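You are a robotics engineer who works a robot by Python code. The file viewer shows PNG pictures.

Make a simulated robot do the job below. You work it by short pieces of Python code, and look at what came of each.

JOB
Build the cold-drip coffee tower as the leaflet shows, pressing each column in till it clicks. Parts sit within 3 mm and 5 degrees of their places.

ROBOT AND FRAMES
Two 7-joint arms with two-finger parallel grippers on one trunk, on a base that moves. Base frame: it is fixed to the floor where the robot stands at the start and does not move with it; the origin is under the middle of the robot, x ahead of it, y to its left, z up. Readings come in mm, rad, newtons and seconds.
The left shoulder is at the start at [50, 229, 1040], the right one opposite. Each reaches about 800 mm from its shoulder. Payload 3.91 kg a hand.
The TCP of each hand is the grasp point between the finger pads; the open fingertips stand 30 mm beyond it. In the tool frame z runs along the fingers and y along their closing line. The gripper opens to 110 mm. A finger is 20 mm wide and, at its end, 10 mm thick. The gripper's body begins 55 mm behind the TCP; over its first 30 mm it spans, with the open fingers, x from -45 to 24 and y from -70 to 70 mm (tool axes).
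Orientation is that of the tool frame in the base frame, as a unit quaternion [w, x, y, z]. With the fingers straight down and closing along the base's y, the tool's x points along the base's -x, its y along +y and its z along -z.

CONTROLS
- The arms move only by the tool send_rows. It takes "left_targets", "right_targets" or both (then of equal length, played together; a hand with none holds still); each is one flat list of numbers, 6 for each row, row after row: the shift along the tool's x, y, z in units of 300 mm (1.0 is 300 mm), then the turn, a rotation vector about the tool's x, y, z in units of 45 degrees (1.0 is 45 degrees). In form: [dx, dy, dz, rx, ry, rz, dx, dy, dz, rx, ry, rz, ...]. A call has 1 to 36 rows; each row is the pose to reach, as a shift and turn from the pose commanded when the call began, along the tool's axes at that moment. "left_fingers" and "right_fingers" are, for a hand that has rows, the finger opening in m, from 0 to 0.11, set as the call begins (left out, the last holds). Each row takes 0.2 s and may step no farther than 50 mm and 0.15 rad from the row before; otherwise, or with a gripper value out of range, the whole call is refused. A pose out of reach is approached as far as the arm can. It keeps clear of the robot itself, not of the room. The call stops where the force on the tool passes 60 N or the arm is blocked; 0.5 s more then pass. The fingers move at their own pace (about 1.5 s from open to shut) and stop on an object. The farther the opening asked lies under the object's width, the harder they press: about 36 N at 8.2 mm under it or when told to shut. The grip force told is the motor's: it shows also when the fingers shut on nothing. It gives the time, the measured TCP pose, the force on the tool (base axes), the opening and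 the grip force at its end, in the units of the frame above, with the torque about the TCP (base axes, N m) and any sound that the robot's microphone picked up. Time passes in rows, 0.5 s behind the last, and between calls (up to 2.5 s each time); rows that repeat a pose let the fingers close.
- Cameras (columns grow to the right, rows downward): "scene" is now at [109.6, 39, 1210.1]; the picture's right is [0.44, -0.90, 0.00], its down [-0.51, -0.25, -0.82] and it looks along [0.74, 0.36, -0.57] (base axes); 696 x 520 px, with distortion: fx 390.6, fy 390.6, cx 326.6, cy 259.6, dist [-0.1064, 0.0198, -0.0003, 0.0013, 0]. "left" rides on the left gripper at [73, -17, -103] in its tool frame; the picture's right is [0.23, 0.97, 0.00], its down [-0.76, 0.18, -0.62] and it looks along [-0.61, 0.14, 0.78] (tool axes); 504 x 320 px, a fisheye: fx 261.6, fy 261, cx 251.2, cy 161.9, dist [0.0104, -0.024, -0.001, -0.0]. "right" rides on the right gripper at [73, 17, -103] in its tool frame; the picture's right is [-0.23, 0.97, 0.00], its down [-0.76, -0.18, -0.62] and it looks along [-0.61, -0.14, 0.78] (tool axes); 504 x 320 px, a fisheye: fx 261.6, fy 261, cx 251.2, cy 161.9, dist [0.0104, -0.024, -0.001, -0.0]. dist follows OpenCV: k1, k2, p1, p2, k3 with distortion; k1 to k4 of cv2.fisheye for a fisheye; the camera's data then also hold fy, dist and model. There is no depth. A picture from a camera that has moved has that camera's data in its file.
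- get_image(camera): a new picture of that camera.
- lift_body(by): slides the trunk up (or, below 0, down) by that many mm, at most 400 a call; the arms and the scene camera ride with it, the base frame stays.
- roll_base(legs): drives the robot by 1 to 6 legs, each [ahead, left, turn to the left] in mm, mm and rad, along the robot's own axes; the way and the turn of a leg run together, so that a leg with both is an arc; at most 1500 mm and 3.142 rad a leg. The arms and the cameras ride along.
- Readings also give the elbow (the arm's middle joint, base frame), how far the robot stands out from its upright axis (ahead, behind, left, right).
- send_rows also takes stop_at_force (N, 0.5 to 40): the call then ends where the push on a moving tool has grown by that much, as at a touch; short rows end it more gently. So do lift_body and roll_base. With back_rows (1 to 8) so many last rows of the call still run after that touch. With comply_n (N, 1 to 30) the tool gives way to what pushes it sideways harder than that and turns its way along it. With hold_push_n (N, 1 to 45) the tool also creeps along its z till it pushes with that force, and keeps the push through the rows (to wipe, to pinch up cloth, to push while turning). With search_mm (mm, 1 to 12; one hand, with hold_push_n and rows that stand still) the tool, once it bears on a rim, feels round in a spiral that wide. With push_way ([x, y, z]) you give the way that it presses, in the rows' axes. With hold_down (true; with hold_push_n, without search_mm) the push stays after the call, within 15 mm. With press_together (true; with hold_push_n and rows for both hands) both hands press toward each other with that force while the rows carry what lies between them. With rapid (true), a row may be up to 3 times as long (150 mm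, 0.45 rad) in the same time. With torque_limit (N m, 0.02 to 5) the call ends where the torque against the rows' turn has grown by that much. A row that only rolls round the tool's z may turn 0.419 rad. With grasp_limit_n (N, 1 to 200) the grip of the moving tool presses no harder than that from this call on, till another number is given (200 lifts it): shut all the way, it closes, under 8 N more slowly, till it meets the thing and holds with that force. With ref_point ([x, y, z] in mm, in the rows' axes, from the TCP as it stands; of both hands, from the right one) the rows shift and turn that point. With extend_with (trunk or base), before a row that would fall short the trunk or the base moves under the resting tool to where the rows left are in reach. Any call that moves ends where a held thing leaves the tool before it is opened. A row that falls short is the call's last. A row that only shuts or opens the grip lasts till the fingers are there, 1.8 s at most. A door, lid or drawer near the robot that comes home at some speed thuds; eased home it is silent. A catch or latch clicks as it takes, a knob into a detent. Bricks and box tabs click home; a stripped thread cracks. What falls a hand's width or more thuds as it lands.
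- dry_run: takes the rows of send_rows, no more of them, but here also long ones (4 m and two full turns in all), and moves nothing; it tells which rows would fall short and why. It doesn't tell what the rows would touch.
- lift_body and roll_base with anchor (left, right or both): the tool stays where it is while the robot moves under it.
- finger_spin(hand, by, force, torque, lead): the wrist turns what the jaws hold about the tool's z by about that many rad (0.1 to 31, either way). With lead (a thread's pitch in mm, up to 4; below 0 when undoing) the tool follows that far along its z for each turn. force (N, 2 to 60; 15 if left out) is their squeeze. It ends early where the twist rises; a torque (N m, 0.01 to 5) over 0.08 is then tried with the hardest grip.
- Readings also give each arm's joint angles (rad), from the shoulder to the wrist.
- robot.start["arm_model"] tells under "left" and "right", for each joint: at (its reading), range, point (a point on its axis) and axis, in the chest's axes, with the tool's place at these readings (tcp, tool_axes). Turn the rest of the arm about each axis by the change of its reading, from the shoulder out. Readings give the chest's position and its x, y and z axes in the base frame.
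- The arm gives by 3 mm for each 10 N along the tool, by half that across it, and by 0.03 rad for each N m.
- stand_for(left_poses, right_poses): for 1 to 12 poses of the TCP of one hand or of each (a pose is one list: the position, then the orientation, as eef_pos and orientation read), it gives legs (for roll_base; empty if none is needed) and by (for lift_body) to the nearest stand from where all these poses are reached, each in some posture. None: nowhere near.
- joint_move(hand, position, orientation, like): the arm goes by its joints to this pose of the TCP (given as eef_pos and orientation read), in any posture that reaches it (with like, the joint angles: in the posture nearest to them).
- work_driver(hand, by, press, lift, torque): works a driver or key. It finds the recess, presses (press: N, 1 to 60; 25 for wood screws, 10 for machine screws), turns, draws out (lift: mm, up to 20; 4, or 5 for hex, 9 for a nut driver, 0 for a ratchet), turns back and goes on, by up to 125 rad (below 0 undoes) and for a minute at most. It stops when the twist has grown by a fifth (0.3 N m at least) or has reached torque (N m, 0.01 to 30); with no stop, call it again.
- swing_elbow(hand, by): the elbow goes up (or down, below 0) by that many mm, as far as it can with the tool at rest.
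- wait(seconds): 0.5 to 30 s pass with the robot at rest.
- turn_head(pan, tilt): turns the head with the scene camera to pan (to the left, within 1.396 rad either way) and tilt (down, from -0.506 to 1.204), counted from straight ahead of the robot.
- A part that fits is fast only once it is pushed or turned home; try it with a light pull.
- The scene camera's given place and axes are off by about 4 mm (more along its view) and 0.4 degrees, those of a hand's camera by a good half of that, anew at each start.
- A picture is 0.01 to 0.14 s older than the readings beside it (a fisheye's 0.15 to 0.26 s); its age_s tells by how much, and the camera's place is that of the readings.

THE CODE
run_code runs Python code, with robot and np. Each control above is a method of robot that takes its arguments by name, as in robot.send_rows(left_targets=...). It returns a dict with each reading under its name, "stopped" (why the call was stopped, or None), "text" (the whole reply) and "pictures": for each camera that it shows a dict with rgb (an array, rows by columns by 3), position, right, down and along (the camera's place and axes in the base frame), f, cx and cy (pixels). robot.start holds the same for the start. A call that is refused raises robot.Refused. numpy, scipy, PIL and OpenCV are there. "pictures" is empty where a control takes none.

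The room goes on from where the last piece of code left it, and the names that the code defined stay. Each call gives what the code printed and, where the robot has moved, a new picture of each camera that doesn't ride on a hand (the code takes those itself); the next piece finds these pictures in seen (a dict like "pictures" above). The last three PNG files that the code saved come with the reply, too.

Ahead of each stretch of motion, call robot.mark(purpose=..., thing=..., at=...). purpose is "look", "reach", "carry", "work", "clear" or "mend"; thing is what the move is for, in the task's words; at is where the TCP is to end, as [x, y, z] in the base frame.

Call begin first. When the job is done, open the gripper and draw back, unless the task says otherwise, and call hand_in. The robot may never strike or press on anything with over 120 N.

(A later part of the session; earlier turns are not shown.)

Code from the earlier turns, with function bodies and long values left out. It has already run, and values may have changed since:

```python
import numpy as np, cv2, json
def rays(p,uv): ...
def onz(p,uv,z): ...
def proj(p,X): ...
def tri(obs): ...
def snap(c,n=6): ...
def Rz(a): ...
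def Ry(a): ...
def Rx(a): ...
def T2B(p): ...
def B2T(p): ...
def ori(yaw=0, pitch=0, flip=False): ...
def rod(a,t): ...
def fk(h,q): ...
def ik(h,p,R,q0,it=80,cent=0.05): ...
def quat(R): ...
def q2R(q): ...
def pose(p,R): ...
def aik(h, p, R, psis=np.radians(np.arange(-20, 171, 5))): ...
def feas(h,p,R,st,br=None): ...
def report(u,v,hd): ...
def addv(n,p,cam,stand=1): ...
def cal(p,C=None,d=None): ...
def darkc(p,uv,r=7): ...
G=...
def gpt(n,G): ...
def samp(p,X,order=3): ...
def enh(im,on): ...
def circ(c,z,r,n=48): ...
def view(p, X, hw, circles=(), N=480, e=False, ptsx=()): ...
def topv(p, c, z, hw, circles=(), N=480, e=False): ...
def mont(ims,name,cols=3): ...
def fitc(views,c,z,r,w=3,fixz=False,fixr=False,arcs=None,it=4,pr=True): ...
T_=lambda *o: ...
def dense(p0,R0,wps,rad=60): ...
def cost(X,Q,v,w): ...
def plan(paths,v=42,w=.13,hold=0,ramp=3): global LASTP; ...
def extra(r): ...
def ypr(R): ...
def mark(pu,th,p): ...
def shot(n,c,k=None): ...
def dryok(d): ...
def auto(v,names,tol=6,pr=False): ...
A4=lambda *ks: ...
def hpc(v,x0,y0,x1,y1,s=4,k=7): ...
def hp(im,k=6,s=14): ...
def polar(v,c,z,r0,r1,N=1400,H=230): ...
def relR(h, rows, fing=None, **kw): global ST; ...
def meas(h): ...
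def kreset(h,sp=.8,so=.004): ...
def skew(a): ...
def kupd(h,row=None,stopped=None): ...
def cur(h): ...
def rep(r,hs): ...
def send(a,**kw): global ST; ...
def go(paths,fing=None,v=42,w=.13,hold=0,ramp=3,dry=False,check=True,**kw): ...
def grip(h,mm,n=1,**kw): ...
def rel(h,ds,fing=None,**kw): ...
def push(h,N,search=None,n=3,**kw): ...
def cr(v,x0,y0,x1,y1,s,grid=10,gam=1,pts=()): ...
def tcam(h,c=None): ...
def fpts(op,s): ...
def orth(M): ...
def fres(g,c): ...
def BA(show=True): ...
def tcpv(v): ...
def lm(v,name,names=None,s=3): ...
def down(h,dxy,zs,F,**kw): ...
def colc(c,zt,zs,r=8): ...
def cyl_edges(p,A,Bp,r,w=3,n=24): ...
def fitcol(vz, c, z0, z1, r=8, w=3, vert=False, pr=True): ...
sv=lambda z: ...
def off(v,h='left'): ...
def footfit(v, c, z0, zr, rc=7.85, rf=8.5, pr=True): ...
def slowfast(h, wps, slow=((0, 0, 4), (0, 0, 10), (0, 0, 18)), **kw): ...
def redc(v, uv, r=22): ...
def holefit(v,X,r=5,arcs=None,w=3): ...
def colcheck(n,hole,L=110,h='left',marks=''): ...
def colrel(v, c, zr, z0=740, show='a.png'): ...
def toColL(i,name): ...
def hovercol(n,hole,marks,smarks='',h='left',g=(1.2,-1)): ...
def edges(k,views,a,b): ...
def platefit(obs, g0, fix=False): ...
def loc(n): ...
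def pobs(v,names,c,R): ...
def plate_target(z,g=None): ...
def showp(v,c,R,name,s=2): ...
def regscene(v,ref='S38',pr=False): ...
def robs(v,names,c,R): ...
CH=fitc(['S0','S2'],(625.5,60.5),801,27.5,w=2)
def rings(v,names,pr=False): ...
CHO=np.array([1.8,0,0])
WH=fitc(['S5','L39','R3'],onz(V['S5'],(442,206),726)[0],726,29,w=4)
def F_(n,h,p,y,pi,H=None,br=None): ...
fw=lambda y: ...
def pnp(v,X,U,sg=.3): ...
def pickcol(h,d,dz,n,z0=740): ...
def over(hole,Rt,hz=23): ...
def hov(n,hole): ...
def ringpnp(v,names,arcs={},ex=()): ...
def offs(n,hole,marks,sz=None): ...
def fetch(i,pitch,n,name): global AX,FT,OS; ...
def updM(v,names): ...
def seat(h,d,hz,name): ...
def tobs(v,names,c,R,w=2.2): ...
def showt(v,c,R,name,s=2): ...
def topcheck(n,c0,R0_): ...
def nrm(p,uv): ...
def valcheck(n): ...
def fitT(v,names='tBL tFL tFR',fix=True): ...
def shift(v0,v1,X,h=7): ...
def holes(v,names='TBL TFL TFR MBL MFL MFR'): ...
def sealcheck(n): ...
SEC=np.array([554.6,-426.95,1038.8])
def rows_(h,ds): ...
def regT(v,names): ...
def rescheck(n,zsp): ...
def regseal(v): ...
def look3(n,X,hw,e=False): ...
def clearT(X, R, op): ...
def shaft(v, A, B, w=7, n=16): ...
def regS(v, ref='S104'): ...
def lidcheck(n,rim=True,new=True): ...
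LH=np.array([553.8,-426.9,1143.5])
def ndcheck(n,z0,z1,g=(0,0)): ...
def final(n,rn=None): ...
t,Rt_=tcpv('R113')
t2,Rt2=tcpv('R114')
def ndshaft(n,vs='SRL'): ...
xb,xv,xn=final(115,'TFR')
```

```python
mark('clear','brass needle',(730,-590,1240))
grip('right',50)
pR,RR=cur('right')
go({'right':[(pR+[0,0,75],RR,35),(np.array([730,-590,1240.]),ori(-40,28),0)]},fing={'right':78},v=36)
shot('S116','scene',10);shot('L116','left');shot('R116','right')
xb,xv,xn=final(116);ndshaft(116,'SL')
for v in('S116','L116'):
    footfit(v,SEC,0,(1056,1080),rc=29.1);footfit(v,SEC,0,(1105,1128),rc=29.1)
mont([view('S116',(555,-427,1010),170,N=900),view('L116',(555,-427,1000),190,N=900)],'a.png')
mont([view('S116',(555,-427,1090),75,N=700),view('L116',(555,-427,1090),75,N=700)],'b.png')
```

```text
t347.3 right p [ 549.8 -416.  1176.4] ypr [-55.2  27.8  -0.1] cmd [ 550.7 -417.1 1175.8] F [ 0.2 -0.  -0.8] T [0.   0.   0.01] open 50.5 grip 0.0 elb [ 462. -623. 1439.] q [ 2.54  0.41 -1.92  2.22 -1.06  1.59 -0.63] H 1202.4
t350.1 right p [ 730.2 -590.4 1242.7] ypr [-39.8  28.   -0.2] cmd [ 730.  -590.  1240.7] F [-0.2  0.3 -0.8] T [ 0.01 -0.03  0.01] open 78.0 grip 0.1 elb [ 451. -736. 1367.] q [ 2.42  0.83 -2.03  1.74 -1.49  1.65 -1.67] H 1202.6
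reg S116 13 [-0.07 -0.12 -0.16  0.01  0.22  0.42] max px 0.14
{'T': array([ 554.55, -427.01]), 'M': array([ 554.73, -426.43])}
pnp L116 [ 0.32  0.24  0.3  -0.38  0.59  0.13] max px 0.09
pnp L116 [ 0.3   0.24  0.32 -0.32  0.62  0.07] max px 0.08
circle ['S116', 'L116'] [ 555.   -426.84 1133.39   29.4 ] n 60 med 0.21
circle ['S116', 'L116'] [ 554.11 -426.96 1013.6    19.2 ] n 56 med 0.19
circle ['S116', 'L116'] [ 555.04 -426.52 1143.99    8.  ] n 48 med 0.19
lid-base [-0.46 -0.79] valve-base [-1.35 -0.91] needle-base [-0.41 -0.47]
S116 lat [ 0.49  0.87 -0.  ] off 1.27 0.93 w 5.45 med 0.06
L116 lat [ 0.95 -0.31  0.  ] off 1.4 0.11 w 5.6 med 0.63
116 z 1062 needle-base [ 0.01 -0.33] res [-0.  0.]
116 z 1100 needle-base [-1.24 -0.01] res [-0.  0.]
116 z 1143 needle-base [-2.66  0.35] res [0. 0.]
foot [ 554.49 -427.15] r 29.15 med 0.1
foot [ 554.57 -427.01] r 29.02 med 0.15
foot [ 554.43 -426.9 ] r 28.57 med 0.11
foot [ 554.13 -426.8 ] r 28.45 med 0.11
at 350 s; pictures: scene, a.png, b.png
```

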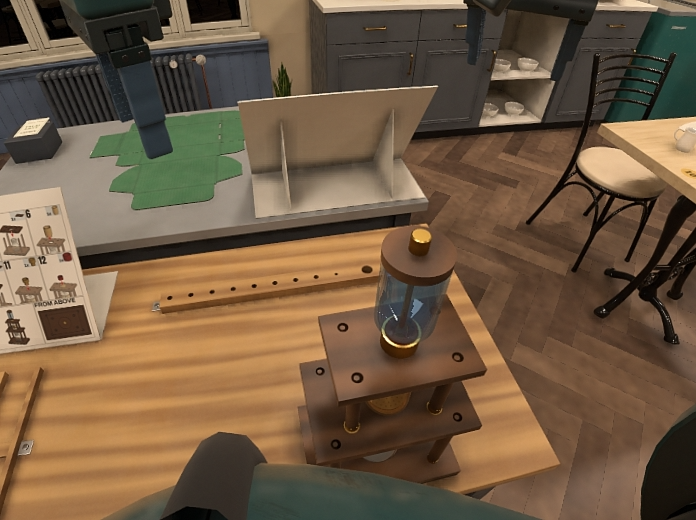

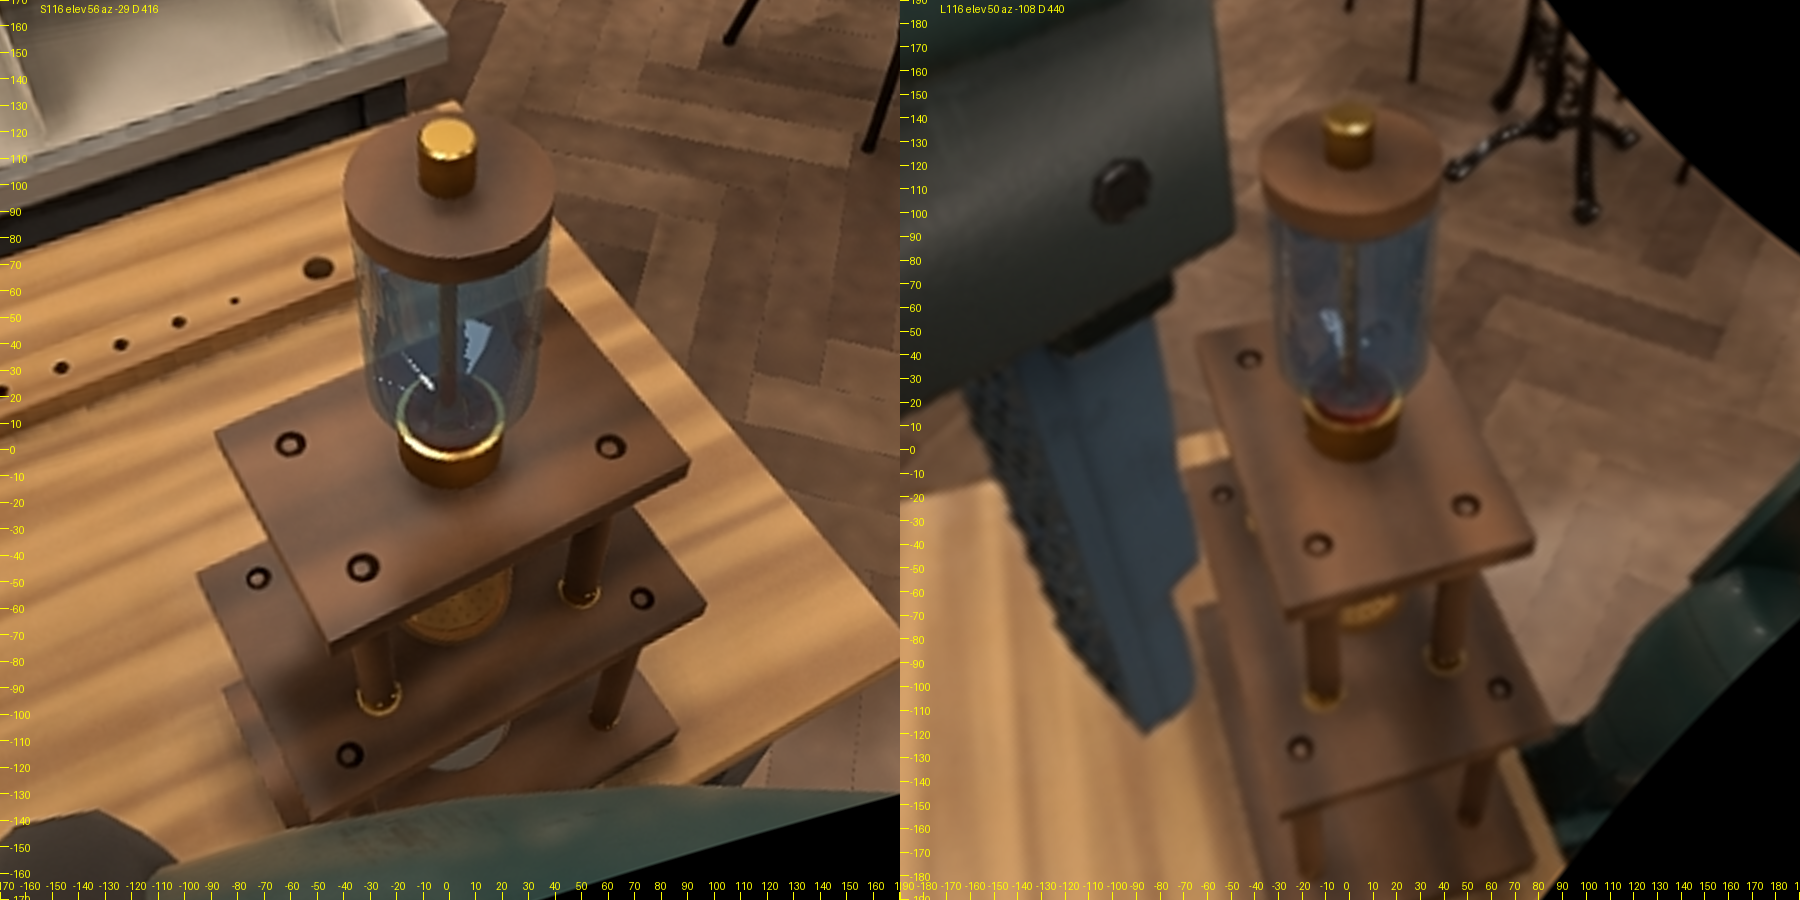

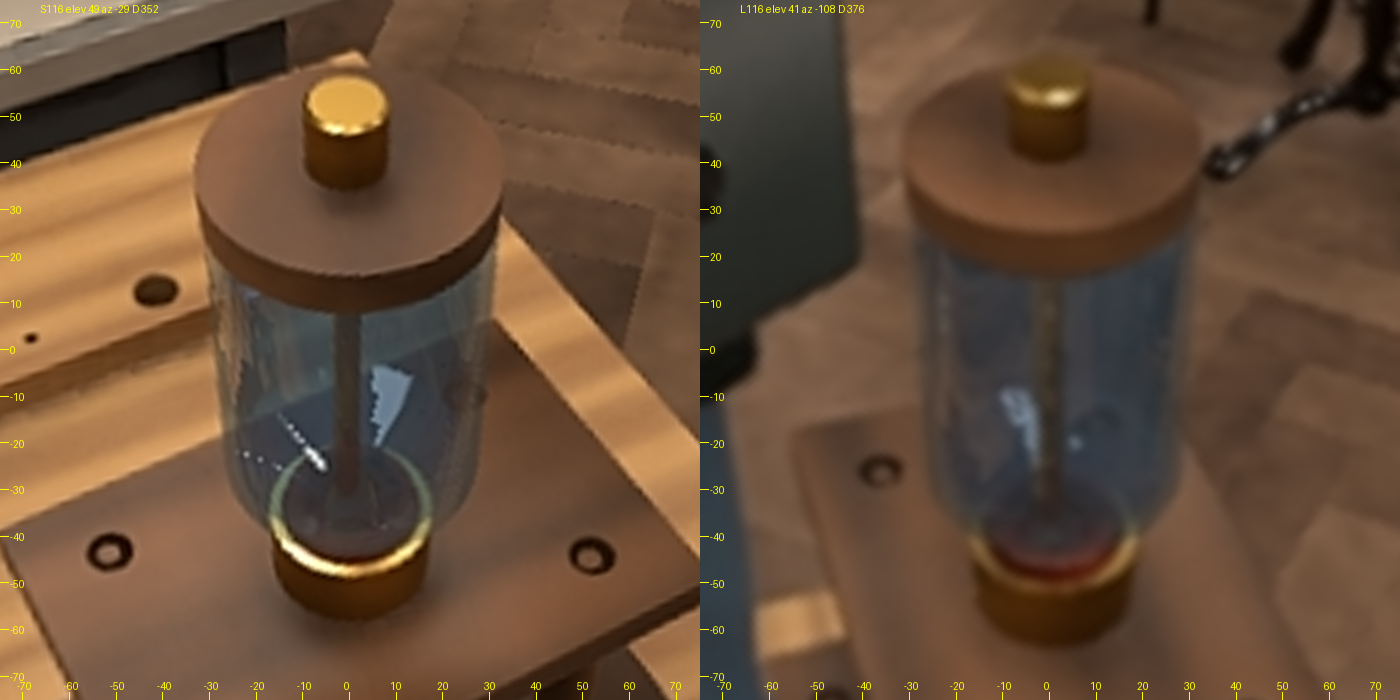

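```python
print(CH,WH,CHO)
for X in[(555,-426,900),(540,-420,962),(535,-416,750)]:
    print(X,shift('S80','S96',np.array(X,float),9))
print(shift('S99','S116',np.array([548,-423,900.]),7),shift('S99','S116',np.array([530,-414,748.]),7))
mont([view(v,(555,-426,880),150,N=600) for v in('S75','S96','L100')]+[view(v,(555,-426,935),55,N=600) for v in('S75','S96','S116')],'a.png')
```

```text
[624.13  59.88 800.68  27.39] [ 909.8  -652.25  727.89   29.75] [1.8 0.  0. ]
(555, -426, 900) (0.94, array([-0.69,  0.24,  0.  ]))
(540, -420, 962) (0.85, array([-0.75,  0.28,  0.  ]))
(535, -416, 750) (0.99, array([-0.06,  0.48,  0.  ]))
(0.83, array([ 0.09, -0.35,  0.  ])) (1.0, array([-0.36,  0.1 ,  0.  ]))
at 350 s; pictures: a.png
```

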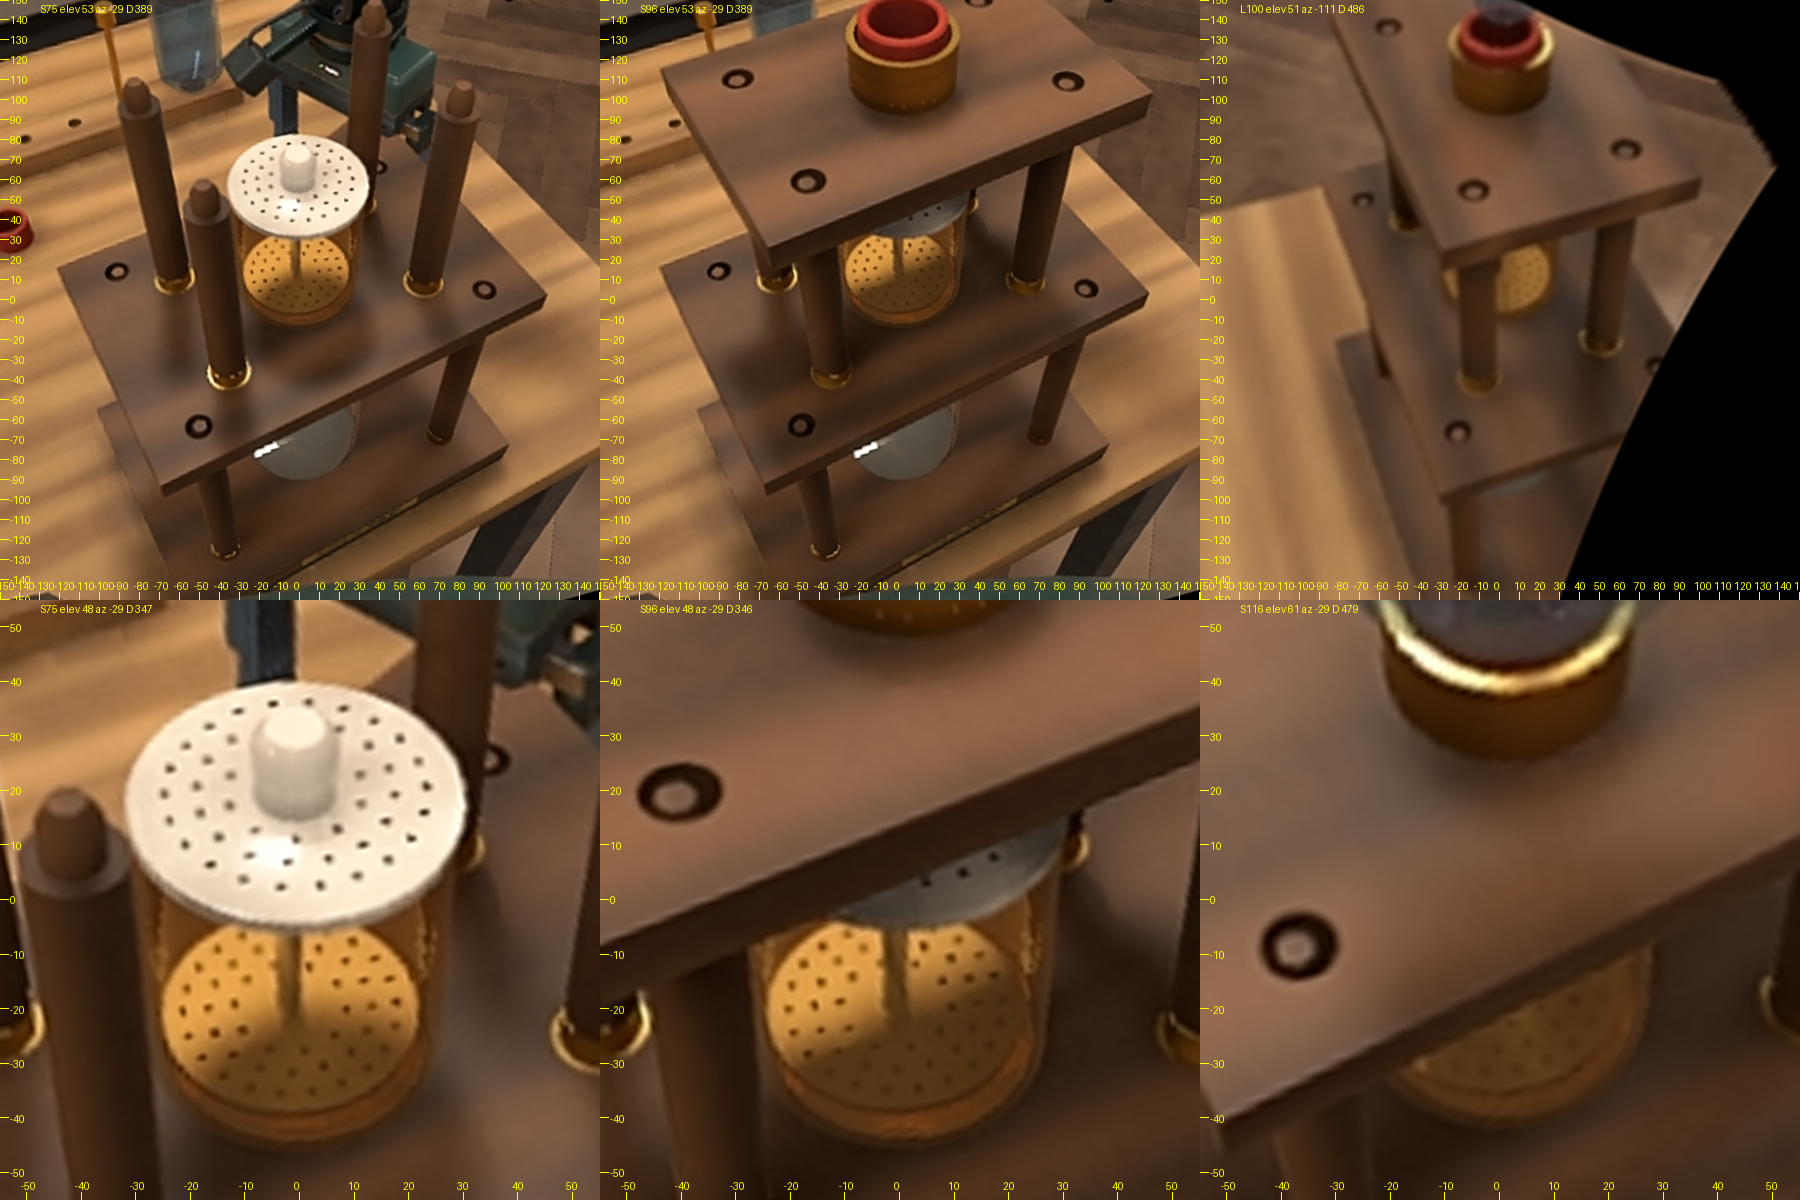

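Request:
hand_in()

```text
Handed in.
```

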